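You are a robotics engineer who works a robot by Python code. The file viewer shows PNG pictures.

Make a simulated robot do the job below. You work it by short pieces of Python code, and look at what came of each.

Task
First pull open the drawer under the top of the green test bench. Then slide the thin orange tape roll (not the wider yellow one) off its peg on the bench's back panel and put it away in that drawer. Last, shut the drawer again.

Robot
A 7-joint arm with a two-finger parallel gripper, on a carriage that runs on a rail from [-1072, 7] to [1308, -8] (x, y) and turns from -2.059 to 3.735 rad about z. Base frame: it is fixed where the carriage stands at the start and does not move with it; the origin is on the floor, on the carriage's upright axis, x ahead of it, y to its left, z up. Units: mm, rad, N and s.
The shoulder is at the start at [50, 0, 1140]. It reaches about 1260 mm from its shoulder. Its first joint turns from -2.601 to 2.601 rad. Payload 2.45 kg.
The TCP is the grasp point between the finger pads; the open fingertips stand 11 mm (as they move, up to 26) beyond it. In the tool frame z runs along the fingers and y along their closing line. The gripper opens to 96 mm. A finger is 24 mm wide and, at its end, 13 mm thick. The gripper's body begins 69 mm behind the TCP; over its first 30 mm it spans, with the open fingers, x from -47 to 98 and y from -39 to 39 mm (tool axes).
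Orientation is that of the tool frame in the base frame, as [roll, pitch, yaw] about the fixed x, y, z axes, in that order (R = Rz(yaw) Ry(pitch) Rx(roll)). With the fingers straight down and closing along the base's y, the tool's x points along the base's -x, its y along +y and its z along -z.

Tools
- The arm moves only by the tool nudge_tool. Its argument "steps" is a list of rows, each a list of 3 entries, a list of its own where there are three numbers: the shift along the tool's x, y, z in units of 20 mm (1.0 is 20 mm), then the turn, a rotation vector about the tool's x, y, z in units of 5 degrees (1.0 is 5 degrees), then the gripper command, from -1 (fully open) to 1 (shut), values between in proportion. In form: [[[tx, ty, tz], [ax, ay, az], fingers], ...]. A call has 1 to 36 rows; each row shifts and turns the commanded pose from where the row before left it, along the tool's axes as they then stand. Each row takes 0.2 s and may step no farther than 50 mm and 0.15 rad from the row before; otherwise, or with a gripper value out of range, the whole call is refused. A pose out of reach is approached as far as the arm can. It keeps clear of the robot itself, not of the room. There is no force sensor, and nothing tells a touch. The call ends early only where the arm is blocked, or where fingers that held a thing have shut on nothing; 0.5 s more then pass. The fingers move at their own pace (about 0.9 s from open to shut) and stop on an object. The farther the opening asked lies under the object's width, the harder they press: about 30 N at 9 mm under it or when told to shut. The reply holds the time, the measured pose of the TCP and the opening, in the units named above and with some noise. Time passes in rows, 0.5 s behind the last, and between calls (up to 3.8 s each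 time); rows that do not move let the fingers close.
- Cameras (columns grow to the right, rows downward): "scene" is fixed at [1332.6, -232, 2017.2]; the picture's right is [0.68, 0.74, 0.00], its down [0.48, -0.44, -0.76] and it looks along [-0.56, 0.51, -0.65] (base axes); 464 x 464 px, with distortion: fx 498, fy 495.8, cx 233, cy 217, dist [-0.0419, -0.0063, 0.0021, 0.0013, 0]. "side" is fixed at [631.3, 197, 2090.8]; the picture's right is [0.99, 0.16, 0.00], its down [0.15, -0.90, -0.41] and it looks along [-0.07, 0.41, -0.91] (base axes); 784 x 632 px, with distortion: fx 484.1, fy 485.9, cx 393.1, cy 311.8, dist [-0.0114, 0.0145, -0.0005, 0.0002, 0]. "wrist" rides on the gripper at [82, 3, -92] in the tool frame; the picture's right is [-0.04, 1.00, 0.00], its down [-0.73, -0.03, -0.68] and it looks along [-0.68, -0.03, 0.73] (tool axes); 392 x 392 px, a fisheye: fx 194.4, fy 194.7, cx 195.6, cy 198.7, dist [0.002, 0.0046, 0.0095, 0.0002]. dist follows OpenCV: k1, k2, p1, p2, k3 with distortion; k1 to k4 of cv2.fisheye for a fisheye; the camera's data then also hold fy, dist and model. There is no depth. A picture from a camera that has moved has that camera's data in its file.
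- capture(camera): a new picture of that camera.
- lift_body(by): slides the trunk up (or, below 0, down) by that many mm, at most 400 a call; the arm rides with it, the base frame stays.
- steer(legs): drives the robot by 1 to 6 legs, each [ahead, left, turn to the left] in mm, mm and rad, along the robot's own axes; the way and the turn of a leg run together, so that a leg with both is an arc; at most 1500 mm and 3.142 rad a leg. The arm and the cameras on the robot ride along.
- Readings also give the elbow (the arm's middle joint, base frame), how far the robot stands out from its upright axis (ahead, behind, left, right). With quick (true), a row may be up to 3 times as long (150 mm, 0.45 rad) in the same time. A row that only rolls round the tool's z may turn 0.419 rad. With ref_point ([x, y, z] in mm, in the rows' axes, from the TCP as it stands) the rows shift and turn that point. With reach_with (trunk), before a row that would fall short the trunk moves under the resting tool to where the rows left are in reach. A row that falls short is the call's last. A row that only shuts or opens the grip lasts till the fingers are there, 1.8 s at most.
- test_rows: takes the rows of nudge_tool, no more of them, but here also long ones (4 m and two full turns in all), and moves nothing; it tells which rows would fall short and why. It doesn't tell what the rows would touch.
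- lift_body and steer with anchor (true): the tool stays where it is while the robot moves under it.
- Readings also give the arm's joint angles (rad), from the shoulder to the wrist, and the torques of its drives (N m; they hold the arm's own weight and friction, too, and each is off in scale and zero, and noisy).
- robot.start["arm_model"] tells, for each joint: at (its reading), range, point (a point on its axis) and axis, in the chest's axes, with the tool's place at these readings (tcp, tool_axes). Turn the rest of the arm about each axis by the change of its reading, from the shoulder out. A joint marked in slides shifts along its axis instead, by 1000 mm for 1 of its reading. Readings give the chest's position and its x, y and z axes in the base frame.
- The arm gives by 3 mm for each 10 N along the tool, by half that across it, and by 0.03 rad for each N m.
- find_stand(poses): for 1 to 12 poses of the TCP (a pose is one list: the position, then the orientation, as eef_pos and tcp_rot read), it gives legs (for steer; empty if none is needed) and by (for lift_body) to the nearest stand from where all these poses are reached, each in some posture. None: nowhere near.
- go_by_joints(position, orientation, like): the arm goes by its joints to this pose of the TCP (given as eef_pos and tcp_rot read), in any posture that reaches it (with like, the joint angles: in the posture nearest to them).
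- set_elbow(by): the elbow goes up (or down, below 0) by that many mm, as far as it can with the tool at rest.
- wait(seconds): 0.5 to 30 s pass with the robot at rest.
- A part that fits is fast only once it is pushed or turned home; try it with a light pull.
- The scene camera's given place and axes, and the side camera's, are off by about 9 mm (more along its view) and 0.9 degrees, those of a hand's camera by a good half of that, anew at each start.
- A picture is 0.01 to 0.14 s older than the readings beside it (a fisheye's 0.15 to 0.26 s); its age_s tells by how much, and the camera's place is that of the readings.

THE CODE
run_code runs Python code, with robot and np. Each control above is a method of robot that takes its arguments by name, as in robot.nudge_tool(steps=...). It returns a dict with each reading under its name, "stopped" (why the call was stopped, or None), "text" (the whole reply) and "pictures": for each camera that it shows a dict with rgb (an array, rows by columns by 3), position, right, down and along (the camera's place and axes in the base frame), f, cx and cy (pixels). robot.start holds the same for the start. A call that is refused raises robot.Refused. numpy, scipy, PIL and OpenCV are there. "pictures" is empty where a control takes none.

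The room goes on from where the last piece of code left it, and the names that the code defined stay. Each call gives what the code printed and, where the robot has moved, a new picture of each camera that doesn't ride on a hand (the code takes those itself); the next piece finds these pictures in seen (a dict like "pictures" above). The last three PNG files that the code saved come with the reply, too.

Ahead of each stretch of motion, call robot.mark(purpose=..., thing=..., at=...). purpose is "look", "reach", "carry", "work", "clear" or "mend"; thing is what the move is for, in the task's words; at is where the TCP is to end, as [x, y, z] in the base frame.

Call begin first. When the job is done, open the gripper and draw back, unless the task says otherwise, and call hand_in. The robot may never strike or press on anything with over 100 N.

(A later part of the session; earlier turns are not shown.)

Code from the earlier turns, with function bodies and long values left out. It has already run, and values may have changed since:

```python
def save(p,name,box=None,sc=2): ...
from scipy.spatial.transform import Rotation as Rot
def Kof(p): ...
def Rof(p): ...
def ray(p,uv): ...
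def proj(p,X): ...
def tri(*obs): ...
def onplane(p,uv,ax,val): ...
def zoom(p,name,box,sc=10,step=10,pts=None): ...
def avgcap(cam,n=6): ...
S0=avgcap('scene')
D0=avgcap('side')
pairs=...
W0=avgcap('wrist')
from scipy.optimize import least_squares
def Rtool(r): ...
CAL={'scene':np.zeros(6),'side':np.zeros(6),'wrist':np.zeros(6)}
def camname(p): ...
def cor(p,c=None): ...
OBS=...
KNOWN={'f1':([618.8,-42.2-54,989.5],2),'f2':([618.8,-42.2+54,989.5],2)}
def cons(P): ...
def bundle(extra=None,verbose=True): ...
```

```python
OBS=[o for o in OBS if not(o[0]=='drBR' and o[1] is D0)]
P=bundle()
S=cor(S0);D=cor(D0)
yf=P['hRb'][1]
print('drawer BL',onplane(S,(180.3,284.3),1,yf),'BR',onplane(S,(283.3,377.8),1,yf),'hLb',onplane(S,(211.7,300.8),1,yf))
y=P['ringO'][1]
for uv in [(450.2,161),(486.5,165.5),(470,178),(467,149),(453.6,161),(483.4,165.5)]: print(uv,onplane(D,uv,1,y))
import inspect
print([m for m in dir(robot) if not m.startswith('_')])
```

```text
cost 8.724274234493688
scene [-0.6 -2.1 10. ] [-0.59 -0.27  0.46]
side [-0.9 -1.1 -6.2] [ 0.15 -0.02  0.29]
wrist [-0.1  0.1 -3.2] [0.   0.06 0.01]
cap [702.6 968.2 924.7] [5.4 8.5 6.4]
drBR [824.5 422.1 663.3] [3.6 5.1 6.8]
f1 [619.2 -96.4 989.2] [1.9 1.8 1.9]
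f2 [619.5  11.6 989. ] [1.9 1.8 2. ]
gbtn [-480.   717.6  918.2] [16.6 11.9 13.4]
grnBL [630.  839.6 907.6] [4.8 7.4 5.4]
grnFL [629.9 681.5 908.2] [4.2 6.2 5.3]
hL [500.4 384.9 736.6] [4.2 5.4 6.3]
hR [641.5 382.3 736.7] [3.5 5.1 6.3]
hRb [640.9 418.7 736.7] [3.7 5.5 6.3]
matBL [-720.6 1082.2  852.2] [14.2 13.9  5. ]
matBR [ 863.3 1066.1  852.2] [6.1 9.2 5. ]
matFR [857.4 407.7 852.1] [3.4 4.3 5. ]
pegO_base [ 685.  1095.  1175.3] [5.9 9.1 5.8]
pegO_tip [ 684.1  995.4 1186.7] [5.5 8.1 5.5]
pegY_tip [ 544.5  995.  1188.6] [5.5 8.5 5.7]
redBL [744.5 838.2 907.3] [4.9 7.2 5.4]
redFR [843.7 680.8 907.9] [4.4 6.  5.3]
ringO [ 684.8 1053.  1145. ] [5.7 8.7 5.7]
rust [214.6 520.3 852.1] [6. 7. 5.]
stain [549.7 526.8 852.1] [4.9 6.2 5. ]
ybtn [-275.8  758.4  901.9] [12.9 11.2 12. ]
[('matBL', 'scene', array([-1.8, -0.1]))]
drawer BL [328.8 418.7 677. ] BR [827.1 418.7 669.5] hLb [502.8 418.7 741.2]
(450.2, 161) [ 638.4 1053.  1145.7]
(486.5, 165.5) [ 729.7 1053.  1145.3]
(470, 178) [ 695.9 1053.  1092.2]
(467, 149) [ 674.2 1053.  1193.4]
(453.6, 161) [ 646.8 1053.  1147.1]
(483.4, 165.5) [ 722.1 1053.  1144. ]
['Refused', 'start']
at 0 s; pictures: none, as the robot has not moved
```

```python
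from scipy.spatial.transform import Slerp
last=dict(robot.start)
def g_of(gap): return float(np.clip(1-gap/48.,-1,1))
def rows_from(poses,p0,R0):
    rows=[];p=np.array(p0,float);R=R0
    for q,Q,g in poses:
        t=R.T@(q-p)/20; a=Rot.from_matrix(R.T@Q).as_rotvec()/np.radians(5)
        rows.append([[float(x) for x in t],[float(x) for x in a],float(g)]); p,R=q,Q
    return rows
def profile(n,ramp=3):
    v=np.minimum(np.minimum(np.arange(n)+.6,n-np.arange(n)-.4)/ramp,1); return np.cumsum(v)/v.sum()
def plan(ctrl,R1,gap0,gap1,v=38,wv=.11,p0=None,R0=None,rspan=(0,1),gspan=(0,1),ramp=3):
    """Bezier through control points from the present pose"""
    p0=np.array(last['eef_pos'] if p0 is None else p0,float); R0=Rtool(last) if R0 is None else R0
    C=np.array([p0]+[np.array(c,float) for c in ctrl]); u=np.linspace(0,1,400)
    from math import comb
    m=len(C)-1; B=sum(np.outer(comb(m,i)*u**i*(1-u)**(m-i),C[i]) for i in range(m+1))
    L=np.r_[0,np.cumsum(np.linalg.norm(np.diff(B,axis=0),axis=1))]; sN=L/L[-1] if L[-1]>1e-6 else u
    rv=Rot.from_matrix(R0.T@R1).as_rotvec(); ang=np.linalg.norm(rv)
    fr=np.clip((sN-rspan[0])/(rspan[1]-rspan[0]),0,1)
    if rspan!=(0,1): fr=.5*fr+.5*fr*fr*(3-2*fr)
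    T=np.r_[0,np.cumsum(np.maximum(np.diff(L)/v,np.diff(fr)*ang/wv))+1e-9*np.arange(1,400)]
    n=1
    while np.max(np.diff(np.r_[0,profile(n,ramp)]))*T[-1]>1: n+=1
    out=[]
    for f in profile(n,ramp):
        t=f*T[-1]; q=np.array([np.interp(t,T,B[:,i]) for i in range(3)])
        gg=np.clip((np.interp(t,T,sN)-gspan[0])/(gspan[1]-gspan[0]),0,1)
        out.append((q,R0@Rot.from_rotvec(rv*np.interp(t,T,fr)).as_matrix(),g_of(gap0+(gap1-gap0)*gg)))
    return out
def torows(poses): return rows_from(poses,last['eef_pos'],Rtool(last))
def go(poses,**k):
    global last
    r=robot.nudge_tool(steps=torows(poses),**k); last=r; print(r['text']); return r
def test(poses): print(len(poses),robot.test_rows(steps=torows(poses))['text'])
def eul(R): return [float(x) for x in Rot.from_matrix(R).as_euler('xyz')]
Rz=lambda a:Rot.from_euler('z',a).as_matrix()
Rx=lambda a:Rot.from_euler('x',a).as_matrix()
RH=np.array([[-1,0,0],[0,0,1],[0,1,0.]]).T
RD=np.array([[-1,0,0],[0,1,0],[0,0,-1.]]).T
yaw=-0.008
RHb=Rz(yaw)@RH
print(robot.find_stand(poses=[[571,384,737]+eul(RHb),[569,60,737]+eul(RHb),[685,1045,1104]+eul(RHb),[571,280,706]+eul(RD)])['text'])
pl=plan([[590,130,760],[570,295,737]],RHb,96,50)
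test(pl)
test(pl+[(np.array([571,384,737.]),RHb,0),(np.array([569,60,737.]),RHb,0),(np.array([600,100,1000.]),RHb,0),(np.array([685,1045,1104.]),RHb,0),(np.array([685,1052,1104.]),RHb,0),(np.array([685,1060,1104.]),RHb,0)])
```

```text
legs: [[156.1, -1.0, 0.0]]
by: 0.0
18 every row is in reach
24 every row is in reach
at 0 s; pictures: scene, side
```

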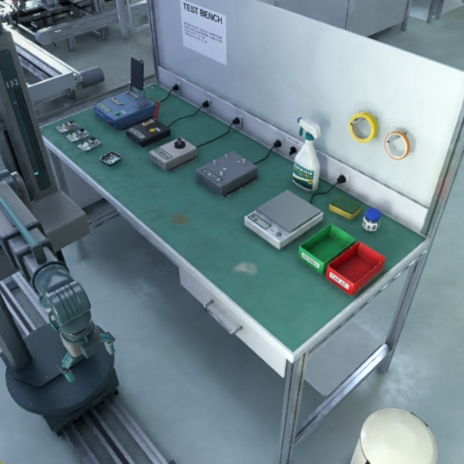

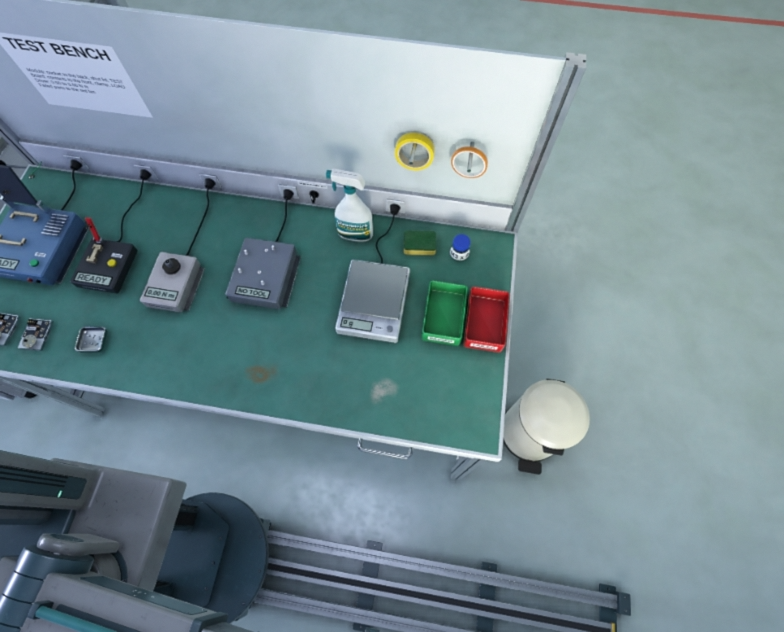

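```python
print(tri((S,(86,214)),(D,(184,483))))
print(tri((S,(55,186)),(D,(99,468))))
for y in [1060,1065,1070,1080]:
    print(y,robot.test_rows(steps=torows([(np.array([600,100,1000.]),RHb,0),(np.array([685,y,1104.]),RHb,0)]))['text'])
```

```text
(array([ 180.3,  213.7, 1034.6]), [5.0, 5.0])
(array([  -7.2,  211.6, 1038.3]), [8.4, 8.4])
1060 would fall short: row 2 (row 2: joint 3, 4 at its end (1 is at the shoulder); short by 4.0 mm and 0.0 rad; no clear posture reaches the last pose from here; with reach_with the robot looks for a place from which the rows are in reach)
1065 would fall short: row 2 (row 2: joint 3, 4 at its end (1 is at the shoulder); short by 9.0 mm and 0.0 rad; no clear posture reaches the last pose from here; with reach_with the robot looks for a place from which the rows are in reach)
1070 would fall short: row 2 (row 2: joint 3, 4 at its end (1 is at the shoulder); short by 13.0 mm and 0.0 rad; no clear posture reaches the last pose from here; with reach_with the robot looks for a place from which the rows are in reach)
1080 would fall short: row 2 (row 2: joint 3, 4 at its end (1 is at the shoulder); short by 23.0 mm and 0.0 rad; no clear posture reaches the last pose from here; with reach_with the robot looks for a place from which the rows are in reach)
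at 0 s; pictures: scene, side
```

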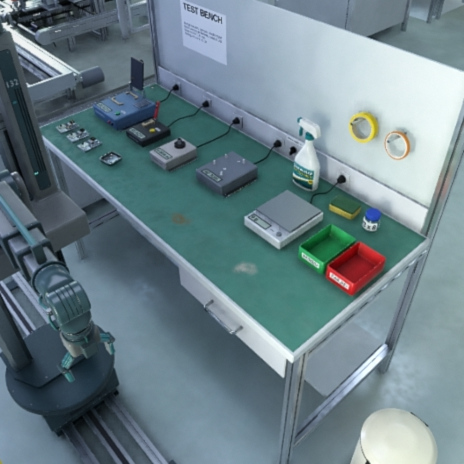

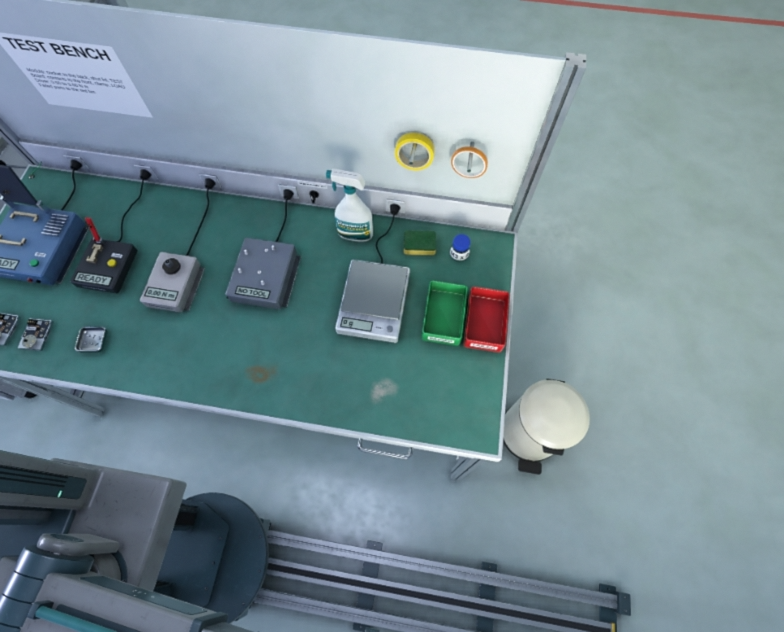

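```python
robot.mark(purpose='reach',thing='drawer handle',at=[571,382,737])
last=robot.steer(legs=[[90,-0.6,0]]); print(last['text'])
pl=plan([[575,130,750],[570,300,737]],RHb,96,50)
t=robot.test_rows(steps=torows(pl))['text']; print(t)
if 'every row' in t:
    go(pl)
    W1=avgcap('wrist',4); L1=dict(last)
    zoom(W1,'a.png',(0,0,392,392),3,20,pts=proj(cor(W1),[P['hL'],P['hR'],P['hRb'],P['drBR']]))
```

```text
t: 1.4
eef_pos: [709.6, -42.4, 999.7]
tcp_rot: [-3.141, 0.001, 3.14]
finger_gap: 95.6
joint angles: [0.073, 1.705, 0.058, 0.058, 0.0, -1.705, -0.073]
joint torques: [-0.38, 18.82, 4.68, 3.95, -0.04, 0.03, 0.13]
elbow: [607.7, -36.4, 1204.4]
trunk travel left (down, up): [-645.0, 65.0]
robot x, y, heading: [92.7, -0.1, -0.0]
stands out: [1429.0, 1372.0, 334.0, 219.0]
chest position: [91.2, -1.1, 1140.1]
chest axes: [[1.0, 0.0, -0.0004], [0.0, 1.0, -0.0002], [0.0004, 0.0002, 1.0]]
every row is in reach
t: 5.7
eef_pos: [567.7, 298.5, 738.1]
tcp_rot: [1.571, 0.001, 3.132]
finger_gap: 49.4
joint angles: [-0.194, 0.824, 0.066, 0.066, 1.71, -1.422, -0.759]
joint torques: [0.42, 15.29, -26.89, -20.47, 0.95, -0.95, 0.21]
elbow: [494.0, 71.0, 802.0]
joints allow a turn about the tool's z of: [3.665, -2.269]
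trunk travel left (down, up): [-645.0, 65.0]
robot x, y, heading: [93.2, -0.1, -0.0]
stands out: [1429.0, 1373.0, 333.0, 219.0]
chest position: [91.2, -1.3, 1140.1]
chest axes: [[1.0, 0.0, 0.0], [0.0, 1.0, 0.0], [0.0, 0.0, 1.0]]
at 6 s; pictures: scene, side, a.png
```

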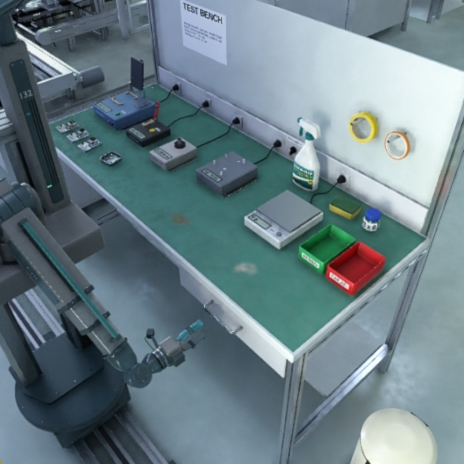

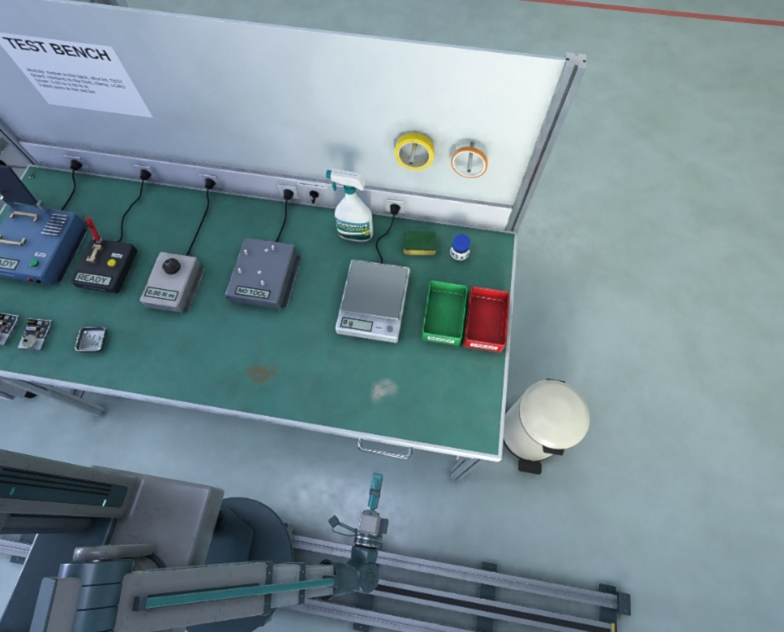

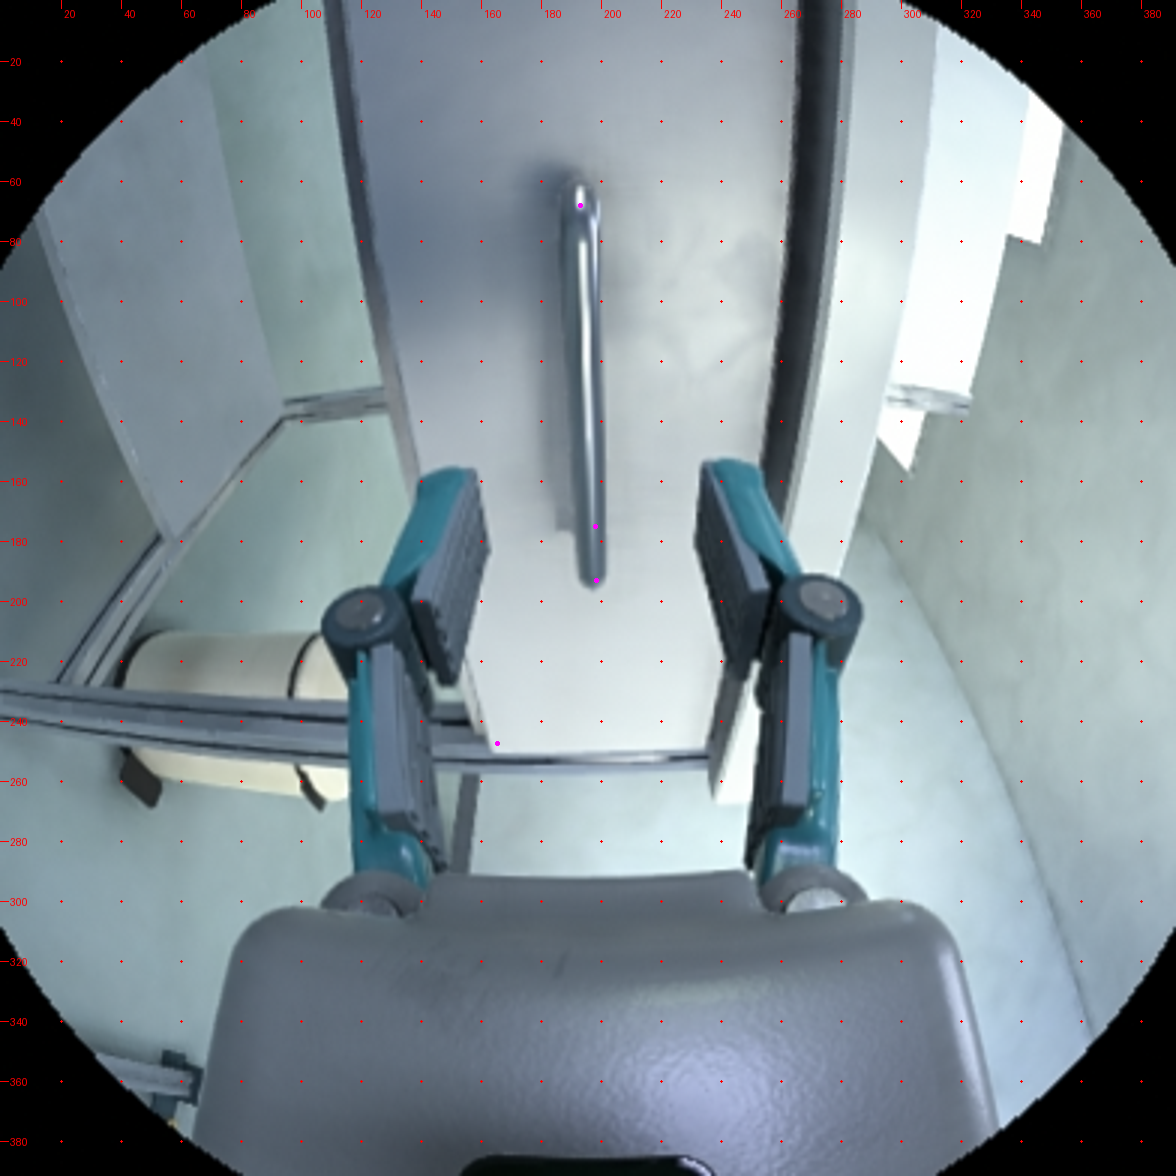

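```python
S1=avgcap('scene',4);D1=avgcap('side',4)
def T(r,v): return np.array(r['eef_pos'])+np.atleast_2d(v)@Rtool(r).T
tips=T(L1,[[0,31,23],[0,-31,23],[0,0,0],[82,3,-92]])
zoom(D1,'a.png',(320,425,430,545),9,pts=proj(cor(D1),tips))
zoom(S1,'b.png',(135,290,250,375),9,pts=proj(cor(S1),tips))
zoom(W1,'c.png',(120,140,280,270),7,pts=proj(cor(W1),T(L1,[[x,y,z] for x in(-12,12) for y in(-24.7,24.7) for z in (23,0,-15)])))
```

```text
at 6 s; pictures: a.png, b.png, c.png
```

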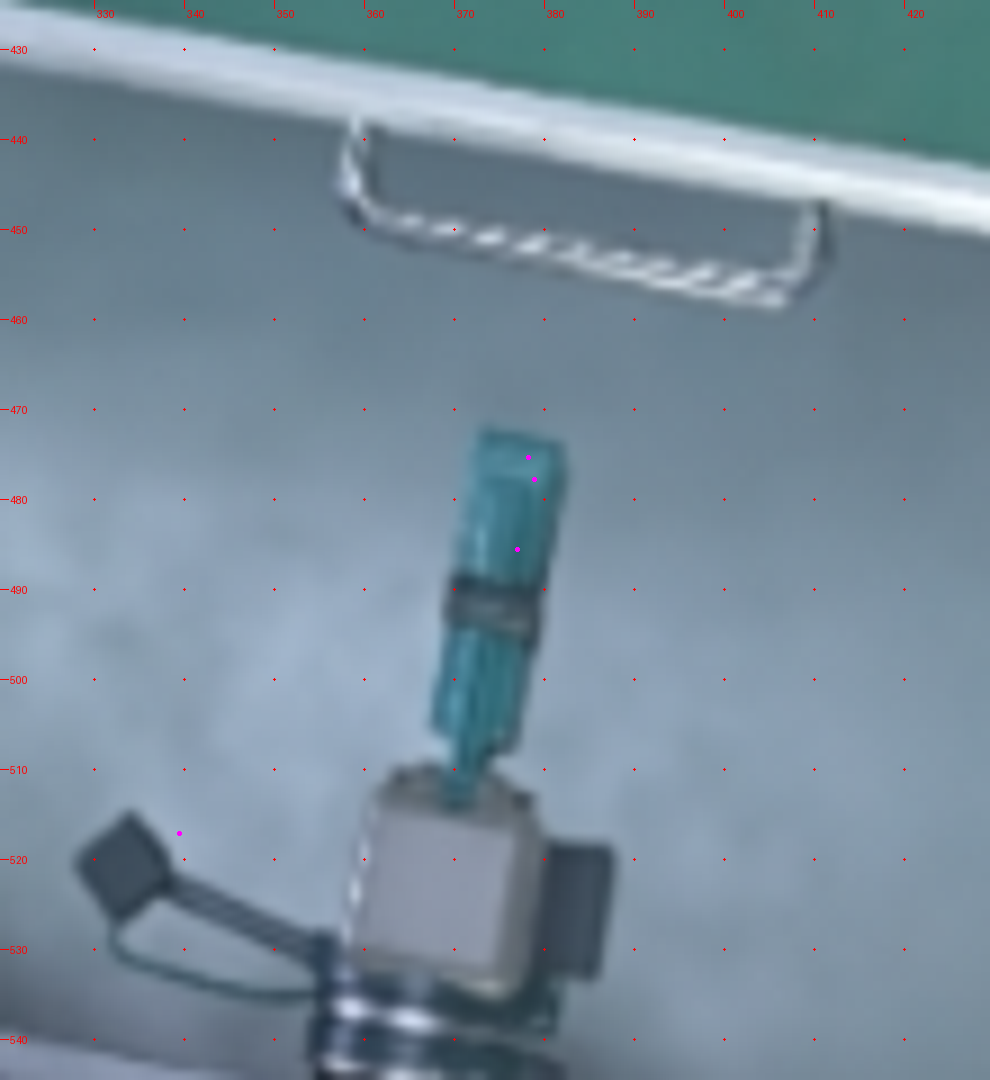

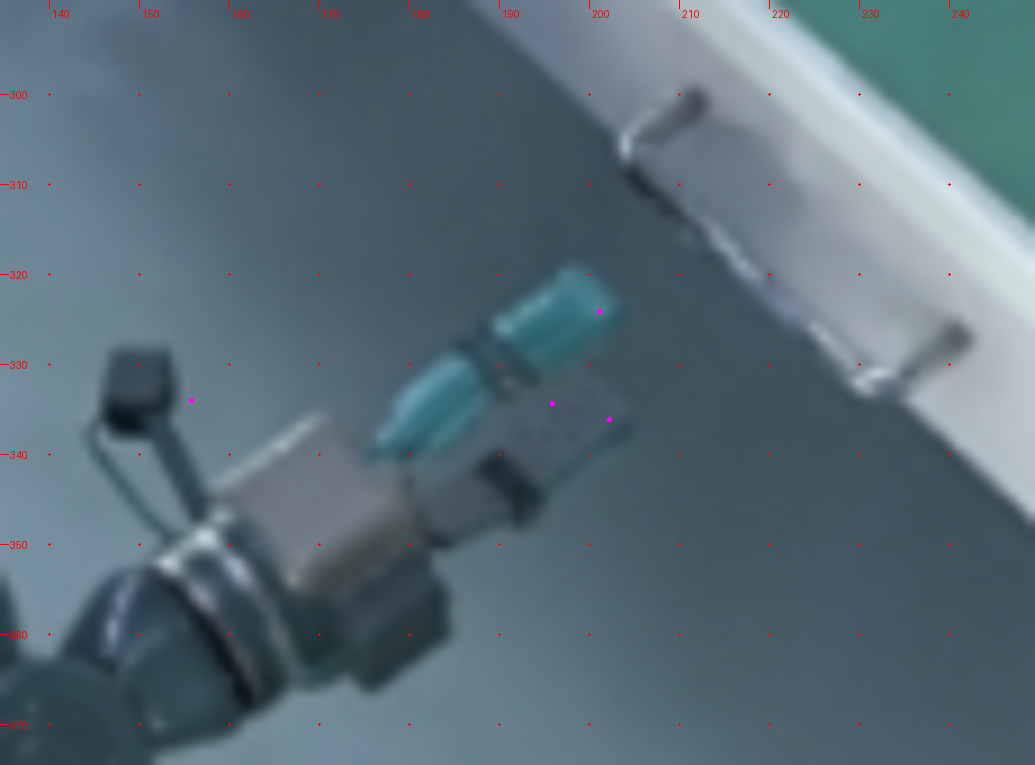

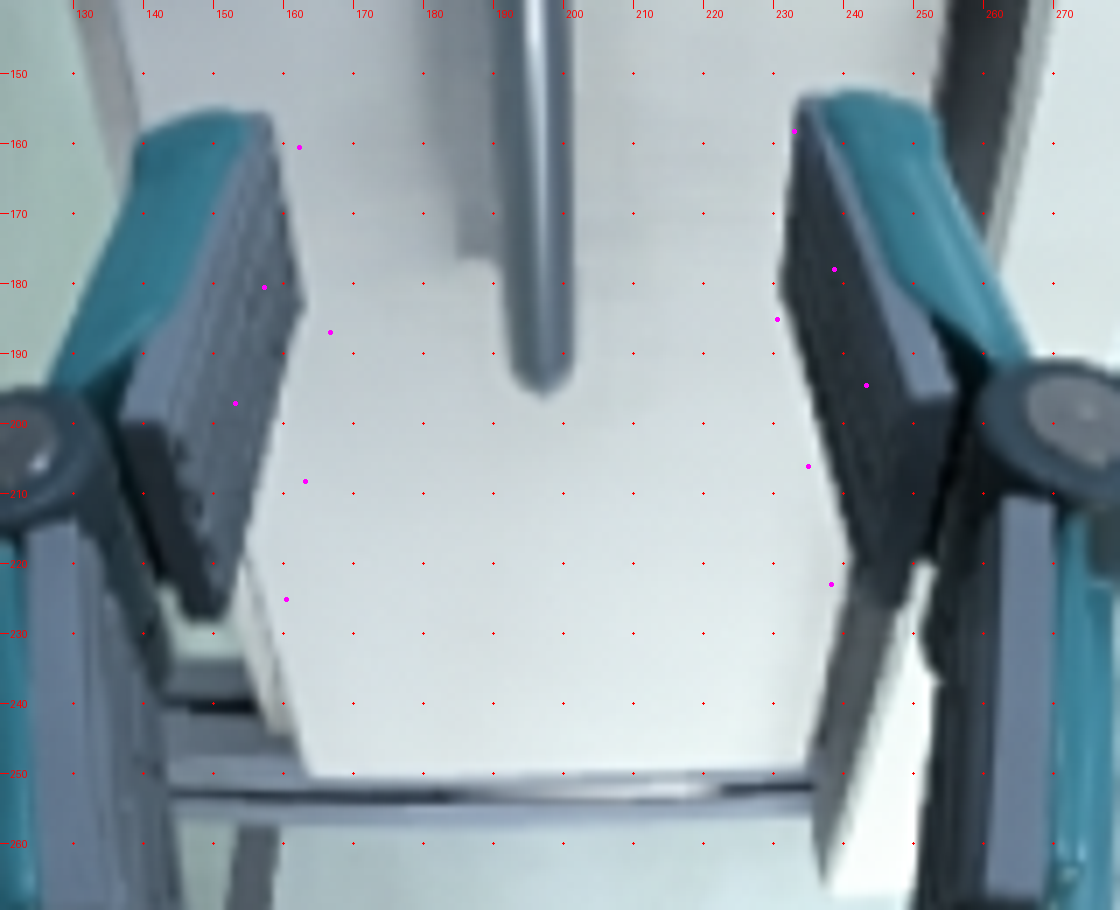

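```python
def addknown(n,r,v,sg,*obs):
    KNOWN[n]=(T(r,v)[0],np.array(sg,float))
    for p,uv,s_ in obs: OBS.append((n,p,uv,s_))
# tool pose consistent with the averaged wrist picture
Rc_t=Rtool(robot.start).T@Rof(robot.start['pictures']['wrist']); pc_t=Rtool(robot.start).T@(robot.start['pictures']['wrist']['position']-np.array(robot.start['eef_pos']))
print(pc_t, Rtool(L1).T@(W1['position']-np.array(L1['eef_pos'])), np.degrees(Rot.from_matrix(Rc_t.T@Rtool(L1).T@Rof(W1)).as_rotvec()))
h=24.7
for n,v,uv in [('p1',[11.5,-h,24.5],(157.7,155.8)),('p2',[-11.5,-h,24.5],(163,182.7)),('p3',[11.5,h,24.5],(233.8,153.6)),('p4',[-11.5,h,24.5],(231,180.5))]:
    addknown(n,L1,v,[.6,1,.4],(W1,uv,.5))
for n,v,uv in [('q1',[11.5,-h,-17],(142.7,199.7)),('q2',[-11.5,-h,-17],(151.3,228)),('q3',[11.5,h,-17],(250,196.7)),('q4',[-11.5,h,-17],(242.7,226))]:
    addknown(n,L1,v,[.6,6,.4],(W1,uv,.5))
addknown('t1',L1,[0,31,24.5],[1.5,1.5,1.5],(D1,(377.7,475),1),(S1,(201,321.7),1))
addknown('t2',L1,[0,-28,24.5],[1.5,1.5,1.5],(D1,(377.6,473),.7),(S1,(202.3,334),1))
OBS+=[('hL',W1,(192.8,67),2.5),('hR',W1,(197.2,193.5),1.5),('hRb',W1,(196.2,173),2.5),('drBR',W1,(163.4,250.4),1)]
def ex1(P): return [(P[a][1]-P[b][1])/.3 for a,b in [('q1','q2'),('q1','q3'),('q1','q4'),('p1','p2'),('p1','p3'),('p1','p4')]]
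P=bundle(ex1)
```

```text
[ 79.6143741    3.21914126 -90.98158366] [ 79.83439931   1.46140878 -90.47028778] [-0.14816254 -0.13803565  0.05415058]
cost 32.297153732674566
scene [-0.7 -1.7 12.8] [-0.73 -0.24  0.57]
side [-0.4 -1.4 -2.9] [-0.06  0.1   0.36]
wrist [0.4 1.3 9.1] [ 0.    0.51 -0.01]
cap [706.5 963.8 922.4] [3.6 5.1 4.7]
drBR [827.4 418.7 664.2] [2.1 2.  2.1]
f1 [619.7 -96.5 988.9] [1.9 1.7 2. ]
f2 [620.   11.5 988.6] [1.9 1.7 2. ]
gbtn [-472.3  715.6  915.6] [13.7  8.5 12. ]
grnBL [634.  835.4 906. ] [3.  3.9 3.3]
grnFL [633.6 678.  906.6] [2.5 3.1 3.3]
hL [506.2 381.5 737.1] [1.8 2.8 1.3]
hR [644.5 379.9 737.1] [1.9 2.1 1.3]
hRb [644.4 416.  736.9] [2.2 2.6 1.5]
matBL [-708.9 1078.4  850.5] [9.9 9.  2.4]
matBR [ 866.9 1060.4  850.6] [4.1 5.  2.4]
matFR [860.  404.7 850.4] [1.9 2.  2.3]
p1 [557.  322.7 713.5] [0.4 0.5 0.3]
p2 [579.6 322.7 713.7] [0.5 0.5 0.3]
p3 [557.  322.7 762.7] [0.5 0.5 0.3]
p4 [579.4 322.7 762.7] [0.5 0.5 0.3]
pegO_base [ 688.7 1091.4 1171.5] [4.2 6.1 4.6]
pegO_tip [ 687.5  992.1 1183.1] [3.8 5.4 4.3]
pegY_tip [ 548.3  992.1 1184.8] [3.9 5.6 4.5]
q1 [556.  280.5 712.7] [0.4 0.8 0.4]
q2 [578.2 280.5 712.7] [0.6 0.8 0.4]
q3 [555.9 280.4 763.5] [0.4 0.8 0.4]
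q4 [578.5 280.5 763.2] [0.5 0.8 0.3]
redBL [748.1 833.9 905.7] [3.1 3.8 3.4]
redFR [846.8 677.1 906.3] [2.7 3.1 3.2]
ringO [ 688.5 1049.4 1141.5] [4.  5.8 4.5]
rust [219.2 517.9 850.5] [4.4 4.6 2.4]
stain [553.2 524.  850.5] [3.7 4.  2.4]
t1 [568.  322.3 769.4] [1.3 1.4 1.5]
t2 [567.3 324.8 710.2] [1.3 1.6 1.5]
ybtn [-268.9  755.9  899.3] [10.5  7.8 10.7]
[('matBL', 'scene', array([-1.8, -0.2])), ('hR', 'wrist', array([ 1.2, -1.1])), ('f2', 'scene', array([-0.5, -1.4])), ('t1', 'side', array([-0.5, -1.4])), ('t2', 'side', array([0.2, 1.9])), ('hL', 'wrist', array([-1. , -1.8])), ('hR', 'wrist', array([-0.2,  1.6])), ('hRb', 'wrist', array([0.4, 3.2]))]
at 6 s; pictures: none, as the robot has not moved
```

```python
robot.mark(purpose='reach',thing='drawer handle',at=[575,377,737])
pl=plan([[575,377,737]],RHb,50,36,v=28,ramp=2)
pl.append((pl[-1][0],pl[-1][1],1.0))
go(pl)
W2=avgcap('wrist',3); L2=dict(last)
zoom(W2,'a.png',(0,0,392,392),3,20,pts=proj(cor(W2),[P['hL'],P['hR'],P['hRb'],P['drBR']]))
```

```text
t: 7.8
eef_pos: [576.0, 378.3, 736.1]
tcp_rot: [1.573, 0.001, 3.134]
finger_gap: 11.3
joint angles: [-0.358, 0.855, 0.077, 0.077, 1.815, -1.297, -0.75]
joint torques: [-0.18, 15.61, -25.71, -19.53, 1.2, -1.09, 0.09]
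elbow: [503.0, 133.7, 802.3]
joints allow a turn about the tool's z of: [3.665, -2.269]
trunk travel left (down, up): [-645.0, 65.0]
robot x, y, heading: [93.2, -0.1, -0.0]
stands out: [1429.0, 1373.0, 404.0, 218.0]
chest position: [91.2, -1.3, 1140.1]
chest axes: [[1.0, 0.0, 0.0], [0.0, 1.0, 0.0], [0.0, 0.0, 1.0]]
at 8 s; pictures: scene, side, a.png
```

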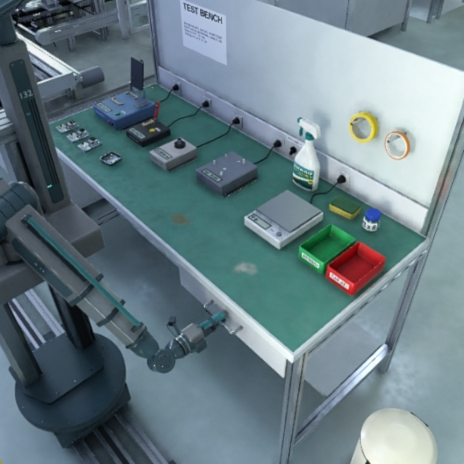

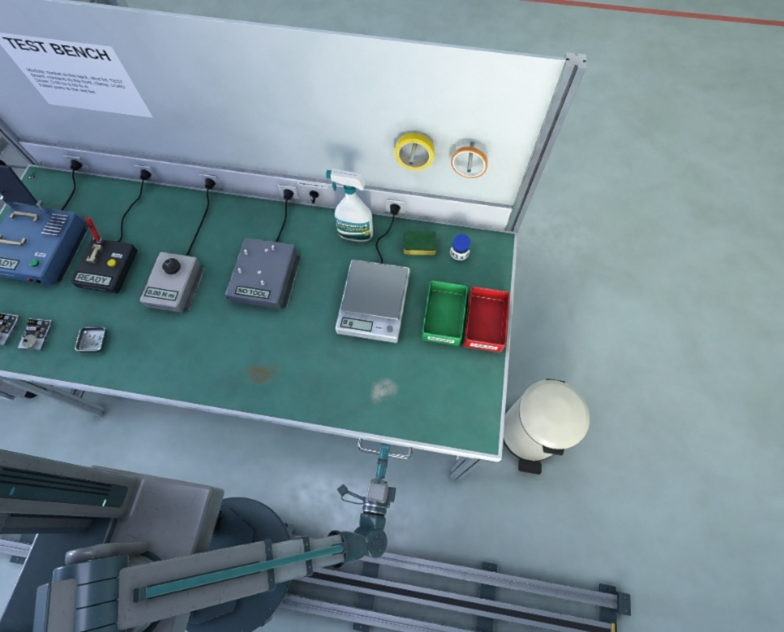

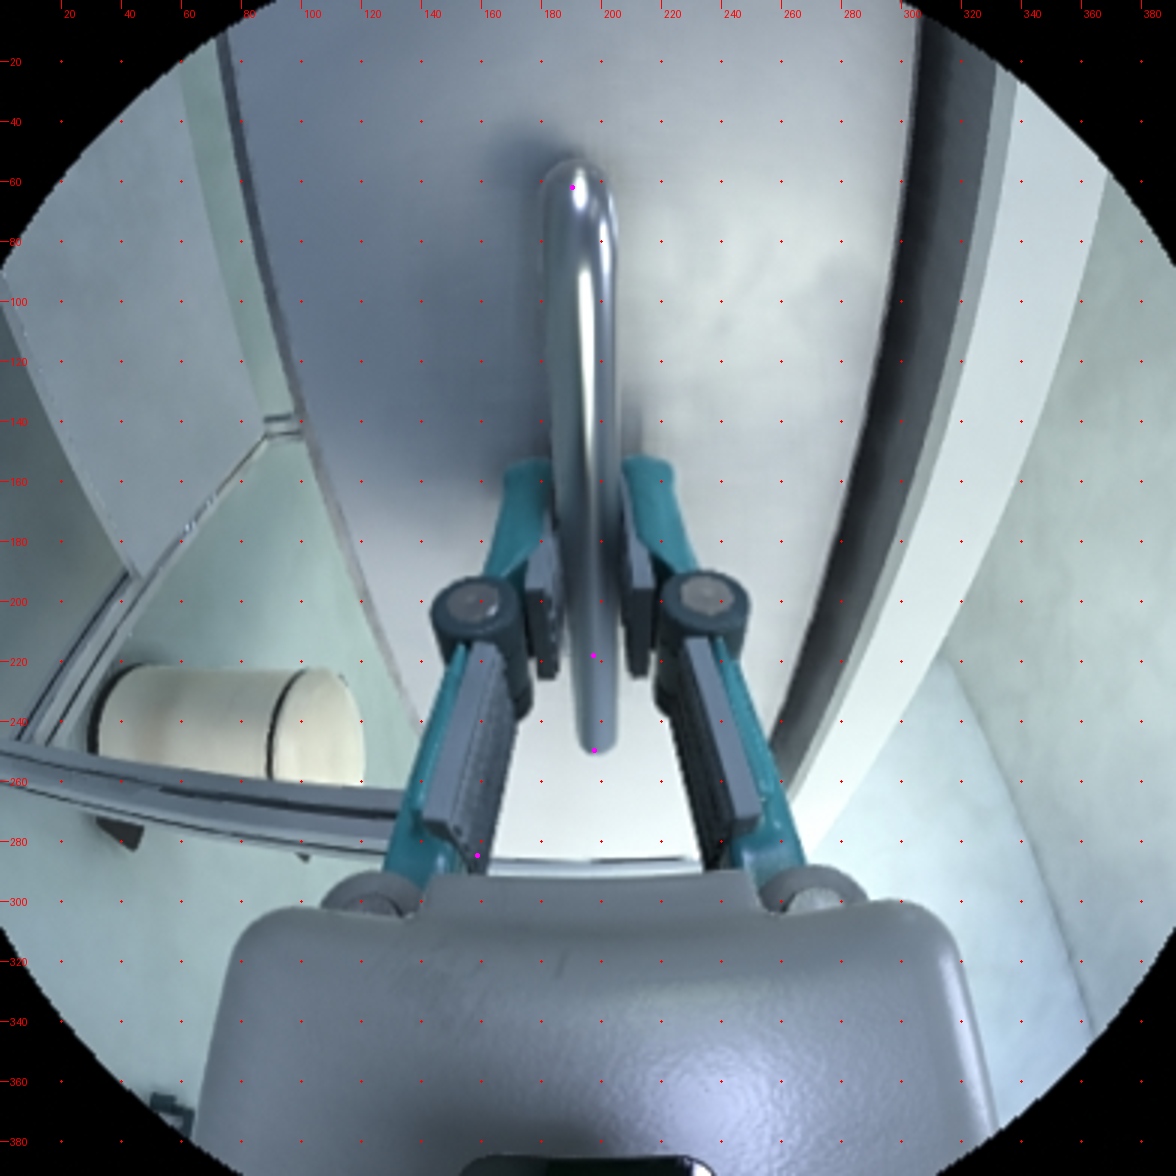

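```python
H0=np.array(last['eef_pos']); ydir=Rz(yaw)@np.array([0,1,0.])
tgt=H0-250*ydir
robot.mark(purpose='work',thing='drawer',at=[float(x) for x in tgt])
pl=plan([tgt],Rtool(last),0,0,v=20,ramp=4)
t=robot.test_rows(steps=torows(pl))['text']; print(len(pl),t)
if 'every row' in t:
    go(pl)
    W3=avgcap('wrist',3); L3=dict(last); S3=avgcap('scene',4); D3=avgcap('side',4)
    zoom(W3,'a.png',(0,0,392,392),2,20)
    zoom(D3,'b.png',(250,400,510,600),5)
    zoom(S3,'c.png',(100,250,310,460),5)
```

```text
17 every row is in reach
t: 11.8
eef_pos: [573.8, 128.9, 736.3]
tcp_rot: [1.574, 0.0, 3.141]
finger_gap: 11.3
joint angles: [0.197, 0.831, 0.07, 0.07, 1.436, -1.714, -0.75]
joint torques: [1.62, 15.7, -24.03, -17.76, 1.54, -0.38, 0.12]
elbow: [501.1, -72.0, 804.4]
joints allow a turn about the tool's z of: [3.665, -2.269]
trunk travel left (down, up): [-645.0, 65.0]
robot x, y, heading: [93.2, -0.1, -0.0]
stands out: [1429.0, 1373.0, 334.0, 219.0]
chest position: [91.1, -1.1, 1140.1]
chest axes: [[1.0, 0.0, 0.0002], [0.0, 1.0, -0.0002], [-0.0002, 0.0002, 1.0]]
at 12 s; pictures: scene, side, a.png, b.png, c.png
```

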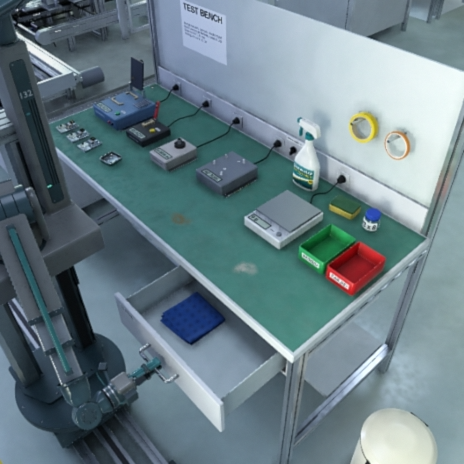

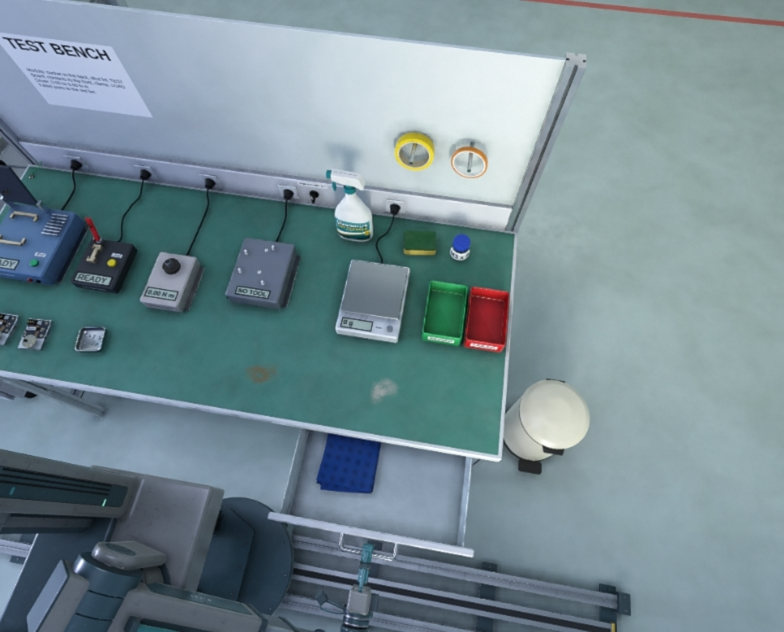

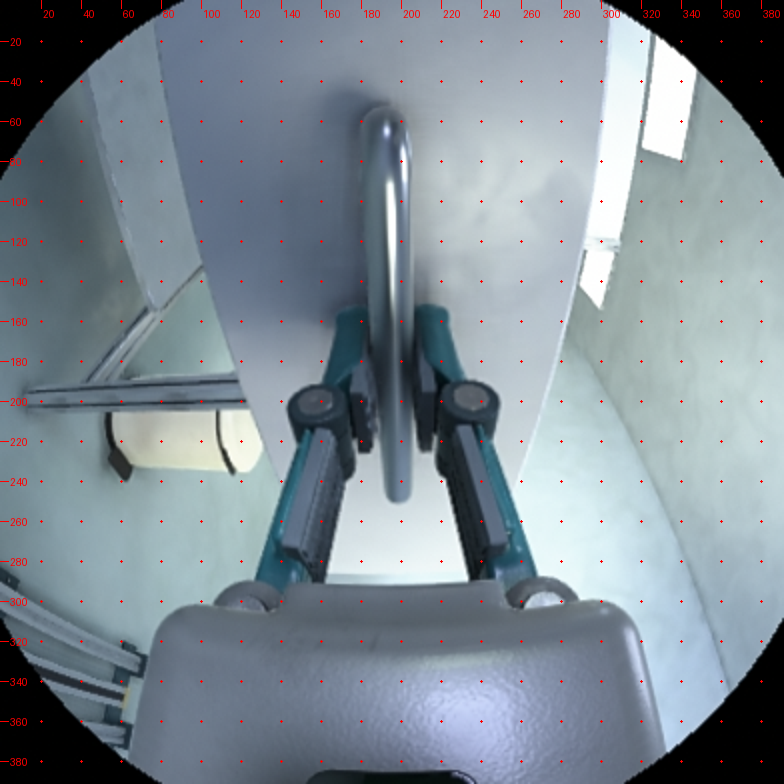

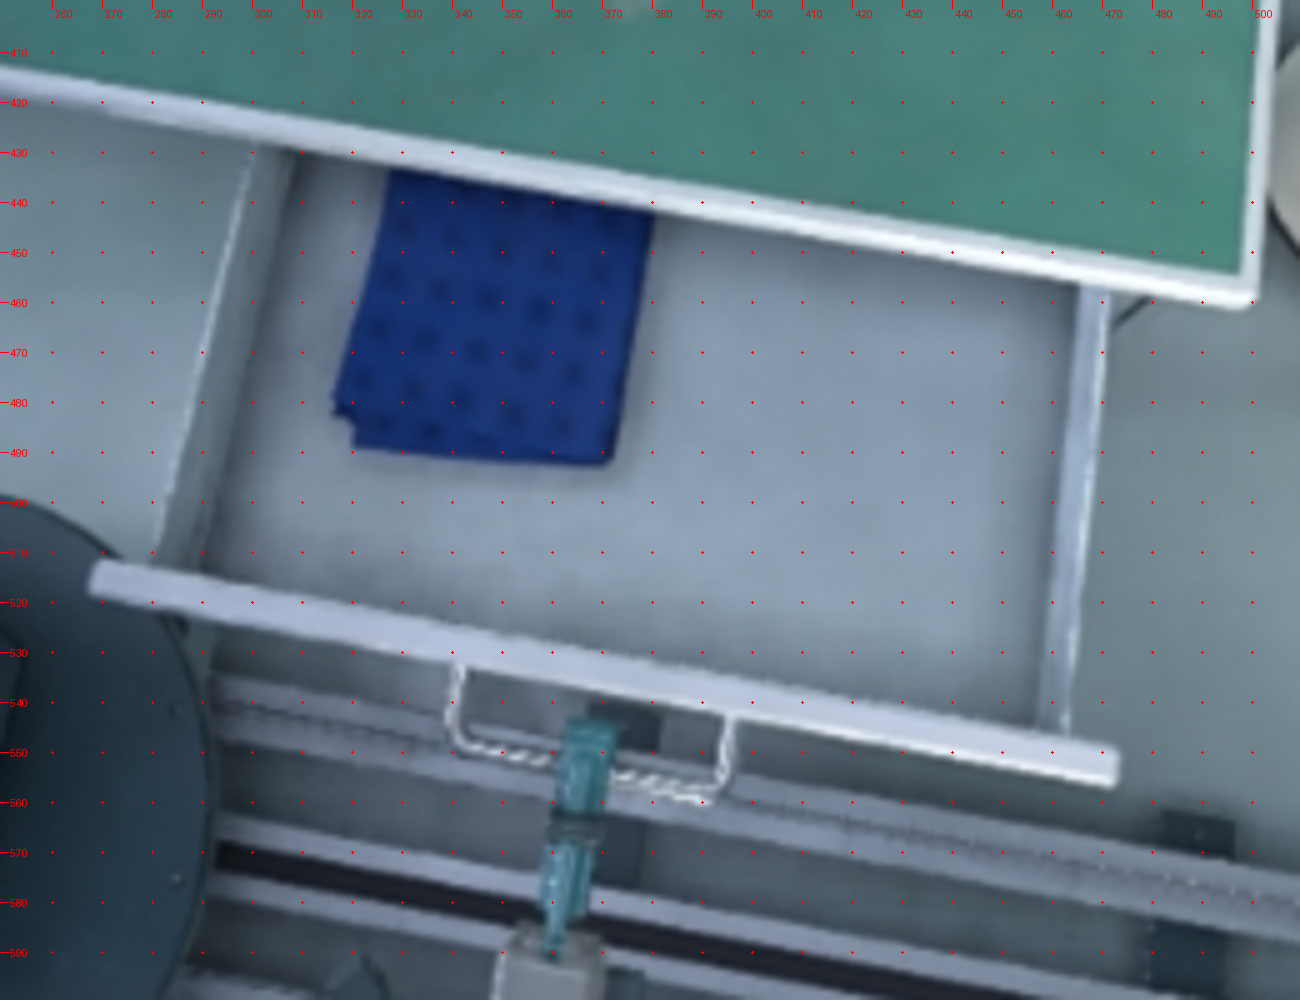

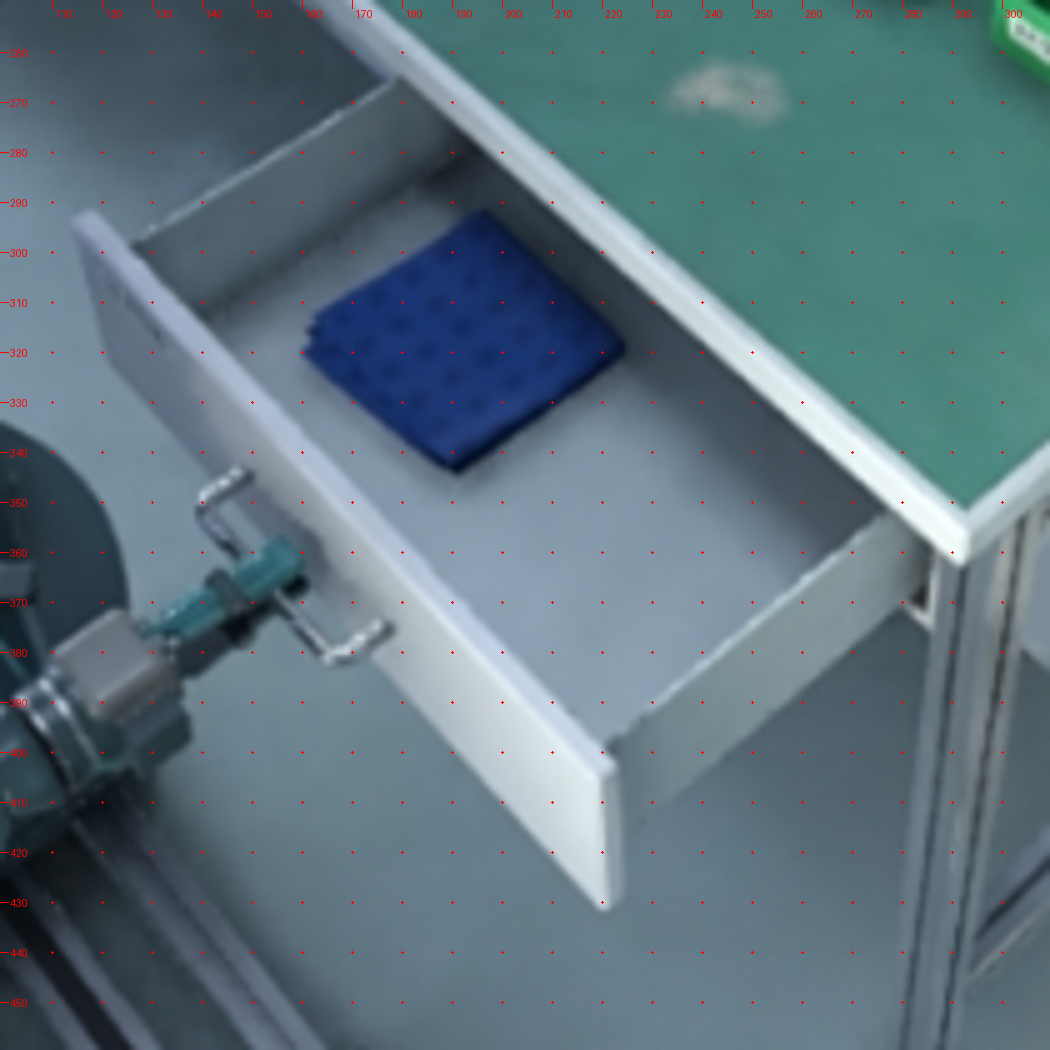

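```python
OBS+=[('oFR',S3,(220,403.5),.7),('oFR',D3,(472.6,557),.7),('oFL',S3,(114.3,294),.7),('oFL',D3,(267.2,517.5),.7),
      ('cloth',S3,(190.6,343),1),('cloth',D3,(372,492.3),1),
      ('oWR',S3,(221.5,398),1),('oWR',D3,(463,546.3),1),('oWL',S3,(126,298.4),1),('oWL',D3,(280,512.5),1)]
addknown('t3',L3,[0,12,25.5],[1.5,1.5,1.5],(D3,(368,544),1),(S3,(157.7,360),1))
P=bundle(ex1)
S=cor(S3);D=cor(D3)
xl=P['oWL'][0]
print('left floor line scene',onplane(S,(143,311.5),0,xl+1),onplane(S,(183,287.3),0,xl+3))
print('left floor line side',onplane(D,(291,513),0,xl+1),onplane(D,(308.5,430),0,xl+3))
xr=P['oWR'][0]
print('right wall bottom',onplane(S,(228,413.5),0,xr+1),onplane(S,(280,371),0,xr+3))
print('front bottom',onplane(S,(220,431.5),1,P['oFR'][1]))
print('back wall',onplane(S,(255,353),2,680),onplane(S,(190,284),2,680))
```

```text
cost 37.315205151539935
scene [-1.2 -2.5 12.1] [-0.76 -0.25  0.51]
side [ 0.8 -0.9 -1.5] [-0.03  0.04  0.22]
wrist [0.4 1.3 9.1] [-0.    0.53 -0.02]
cap [705.5 964.3 922.3] [3.5 5.  4.7]
cloth [559.5 280.4 694.8] [3.1 2.8 7.8]
drBR [827.3 418.7 664.3] [2.  2.  2.1]
f1 [619.7 -96.7 988.8] [1.9 1.7 2. ]
f2 [620.   11.3 988.6] [1.9 1.7 2. ]
gbtn [-470.7  712.9  916.5] [13.6  8.2 12. ]
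grnBL [633.4 835.7 906. ] [3.  3.8 3.3]
grnFL [633.2 678.3 906.6] [2.4 3.  3.2]
hL [506.4 381.7 737.1] [1.8 2.7 1.3]
hR [644.7 380.3 737.1] [1.8 2.  1.3]
hRb [644.3 415.8 736.9] [2.1 2.5 1.5]
matBL [-709.7 1076.2  850.2] [9.8 8.6 2.4]
matBR [ 865.7 1061.6  850.3] [3.9 4.8 2.3]
matFR [860.  405.6 850.2] [1.8 1.9 2.2]
oFL [321.7 176.  808.3] [3.1 2.3 5.7]
oFR [825.2 170.1 821. ] [2.  1.9 4.4]
oWL [348.4 193.8 795.4] [4.1 2.9 7.7]
oWR [804.8 190.1 796. ] [2.6 2.5 6.2]
p1 [557.  322.7 713.5] [0.4 0.5 0.3]
p2 [579.6 322.7 713.7] [0.5 0.5 0.3]
p3 [557.  322.7 762.7] [0.5 0.5 0.3]
p4 [579.4 322.7 762.7] [0.5 0.5 0.3]
pegO_base [ 687.5 1091.4 1171.8] [4.1 6.1 4.6]
pegO_tip [ 686.5  991.9 1183.6] [3.7 5.3 4.3]
pegY_tip [ 547.5  991.3 1185.5] [3.8 5.5 4.5]
q1 [556.  280.5 712.7] [0.4 0.8 0.4]
q2 [578.2 280.6 712.7] [0.6 0.8 0.4]
q3 [555.9 280.4 763.5] [0.4 0.8 0.4]
q4 [578.5 280.6 763.2] [0.5 0.8 0.3]
redBL [747.4 834.5 905.6] [3.  3.7 3.3]
redFR [846.3 677.9 906.3] [2.7 3.1 3.1]
ringO [ 687.4 1049.4 1141.8] [3.9 5.7 4.5]
rust [219.5 517.4 850.2] [4.3 4.5 2.4]
stain [553.2 524.2 850.2] [3.7 3.9 2.4]
t1 [568.1 322.4 769.4] [1.3 1.4 1.5]
t2 [567.6 324.9 710.2] [1.3 1.6 1.5]
t3 [573.4 154.4 748.3] [1.3 1.3 1.5]
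ybtn [-267.8  753.7  900.2] [10.3  7.6 10.6]
[('matBL', 'scene', array([-1.9, -0.2])), ('hR', 'wrist', array([ 1.2, -1. ])), ('f2', 'scene', array([-0.3, -1.5])), ('t1', 'side', array([-0.8, -1.1])), ('t2', 'side', array([-0. ,  2.2])), ('hL', 'wrist', array([-0.9, -1.7])), ('hR', 'wrist', array([-0.2,  1.5])), ('hRb', 'wrist', array([0.4, 3.2])), ('oWR', 'scene', array([-1.3,  0.2])), ('oWL', 'scene', array([-1.4,  0.1]))]
left floor line scene [349.4 245.9 685.4] [351.4 413.4 677.4]
left floor line side [349.4 195.1 669. ] [351.4 416.3 695.4]
right wall bottom [805.8 214.3 682.1] [807.8 424.3 670.8]
front bottom [820.9 170.1 659. ]
back wall [715.4 409.1 680. ] [358.1 439.8 680. ]
at 12 s; pictures: none, as the robot has not moved
```

```python
RT=Rz(yaw)@Rx(-np.radians(5))@RH
H1=np.array(last['eef_pos'])
pl=[(H1,Rtool(last),g_of(40))]+plan([[574,35,736],[590,35,740],[660,30,950],[690,60,1130],[687,500,1140],[687,940,1110]],RT,40,36,v=42,ramp=4)
for q,Q,g in pl[:14]: print(q.round(0), 'low tip',(q+Q@[0,-26,26]).round(0),'up tip',(q+Q@[0,26,26]).round(0))
test(pl)
```

```text
[574. 129. 736.] low tip [574. 155. 710.] up tip [574. 155. 762.]
[574. 123. 736.] low tip [574. 149. 710.] up tip [574. 149. 762.]
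[574. 106. 737.] low tip [574. 132. 711.] up tip [574. 132. 763.]
[578.  80. 742.] low tip [578. 106. 716.] up tip [578. 106. 768.]
[590.  57. 768.] low tip [590.  83. 742.] up tip [590.  84. 794.]
[604.  52. 806.] low tip [604.  78. 780.] up tip [604.  78. 832.]
[617.  57. 846.] low tip [617.  82. 819.] up tip [617.  83. 871.]
[628.  68. 884.] low tip [628.  94. 857.] up tip [628.  95. 909.]
[639.  86. 920.] low tip [639. 111. 893.] up tip [639. 112. 945.]
[648. 109. 953.] low tip [648. 134. 927.] up tip [648. 135. 979.]
[655. 136. 983.] low tip [656. 162. 956.] up tip [ 656.  163. 1008.]
[ 662.  168. 1009.] low tip [662. 193. 982.] up tip [ 662.  195. 1034.]
[ 667.  203. 1031.] low tip [ 667.  228. 1004.] up tip [ 667.  229. 1056.]
[ 672.  239. 1050.] low tip [ 672.  264. 1023.] up tip [ 672.  266. 1075.]
33 every row is in reach
at 12 s; pictures: scene, side
```

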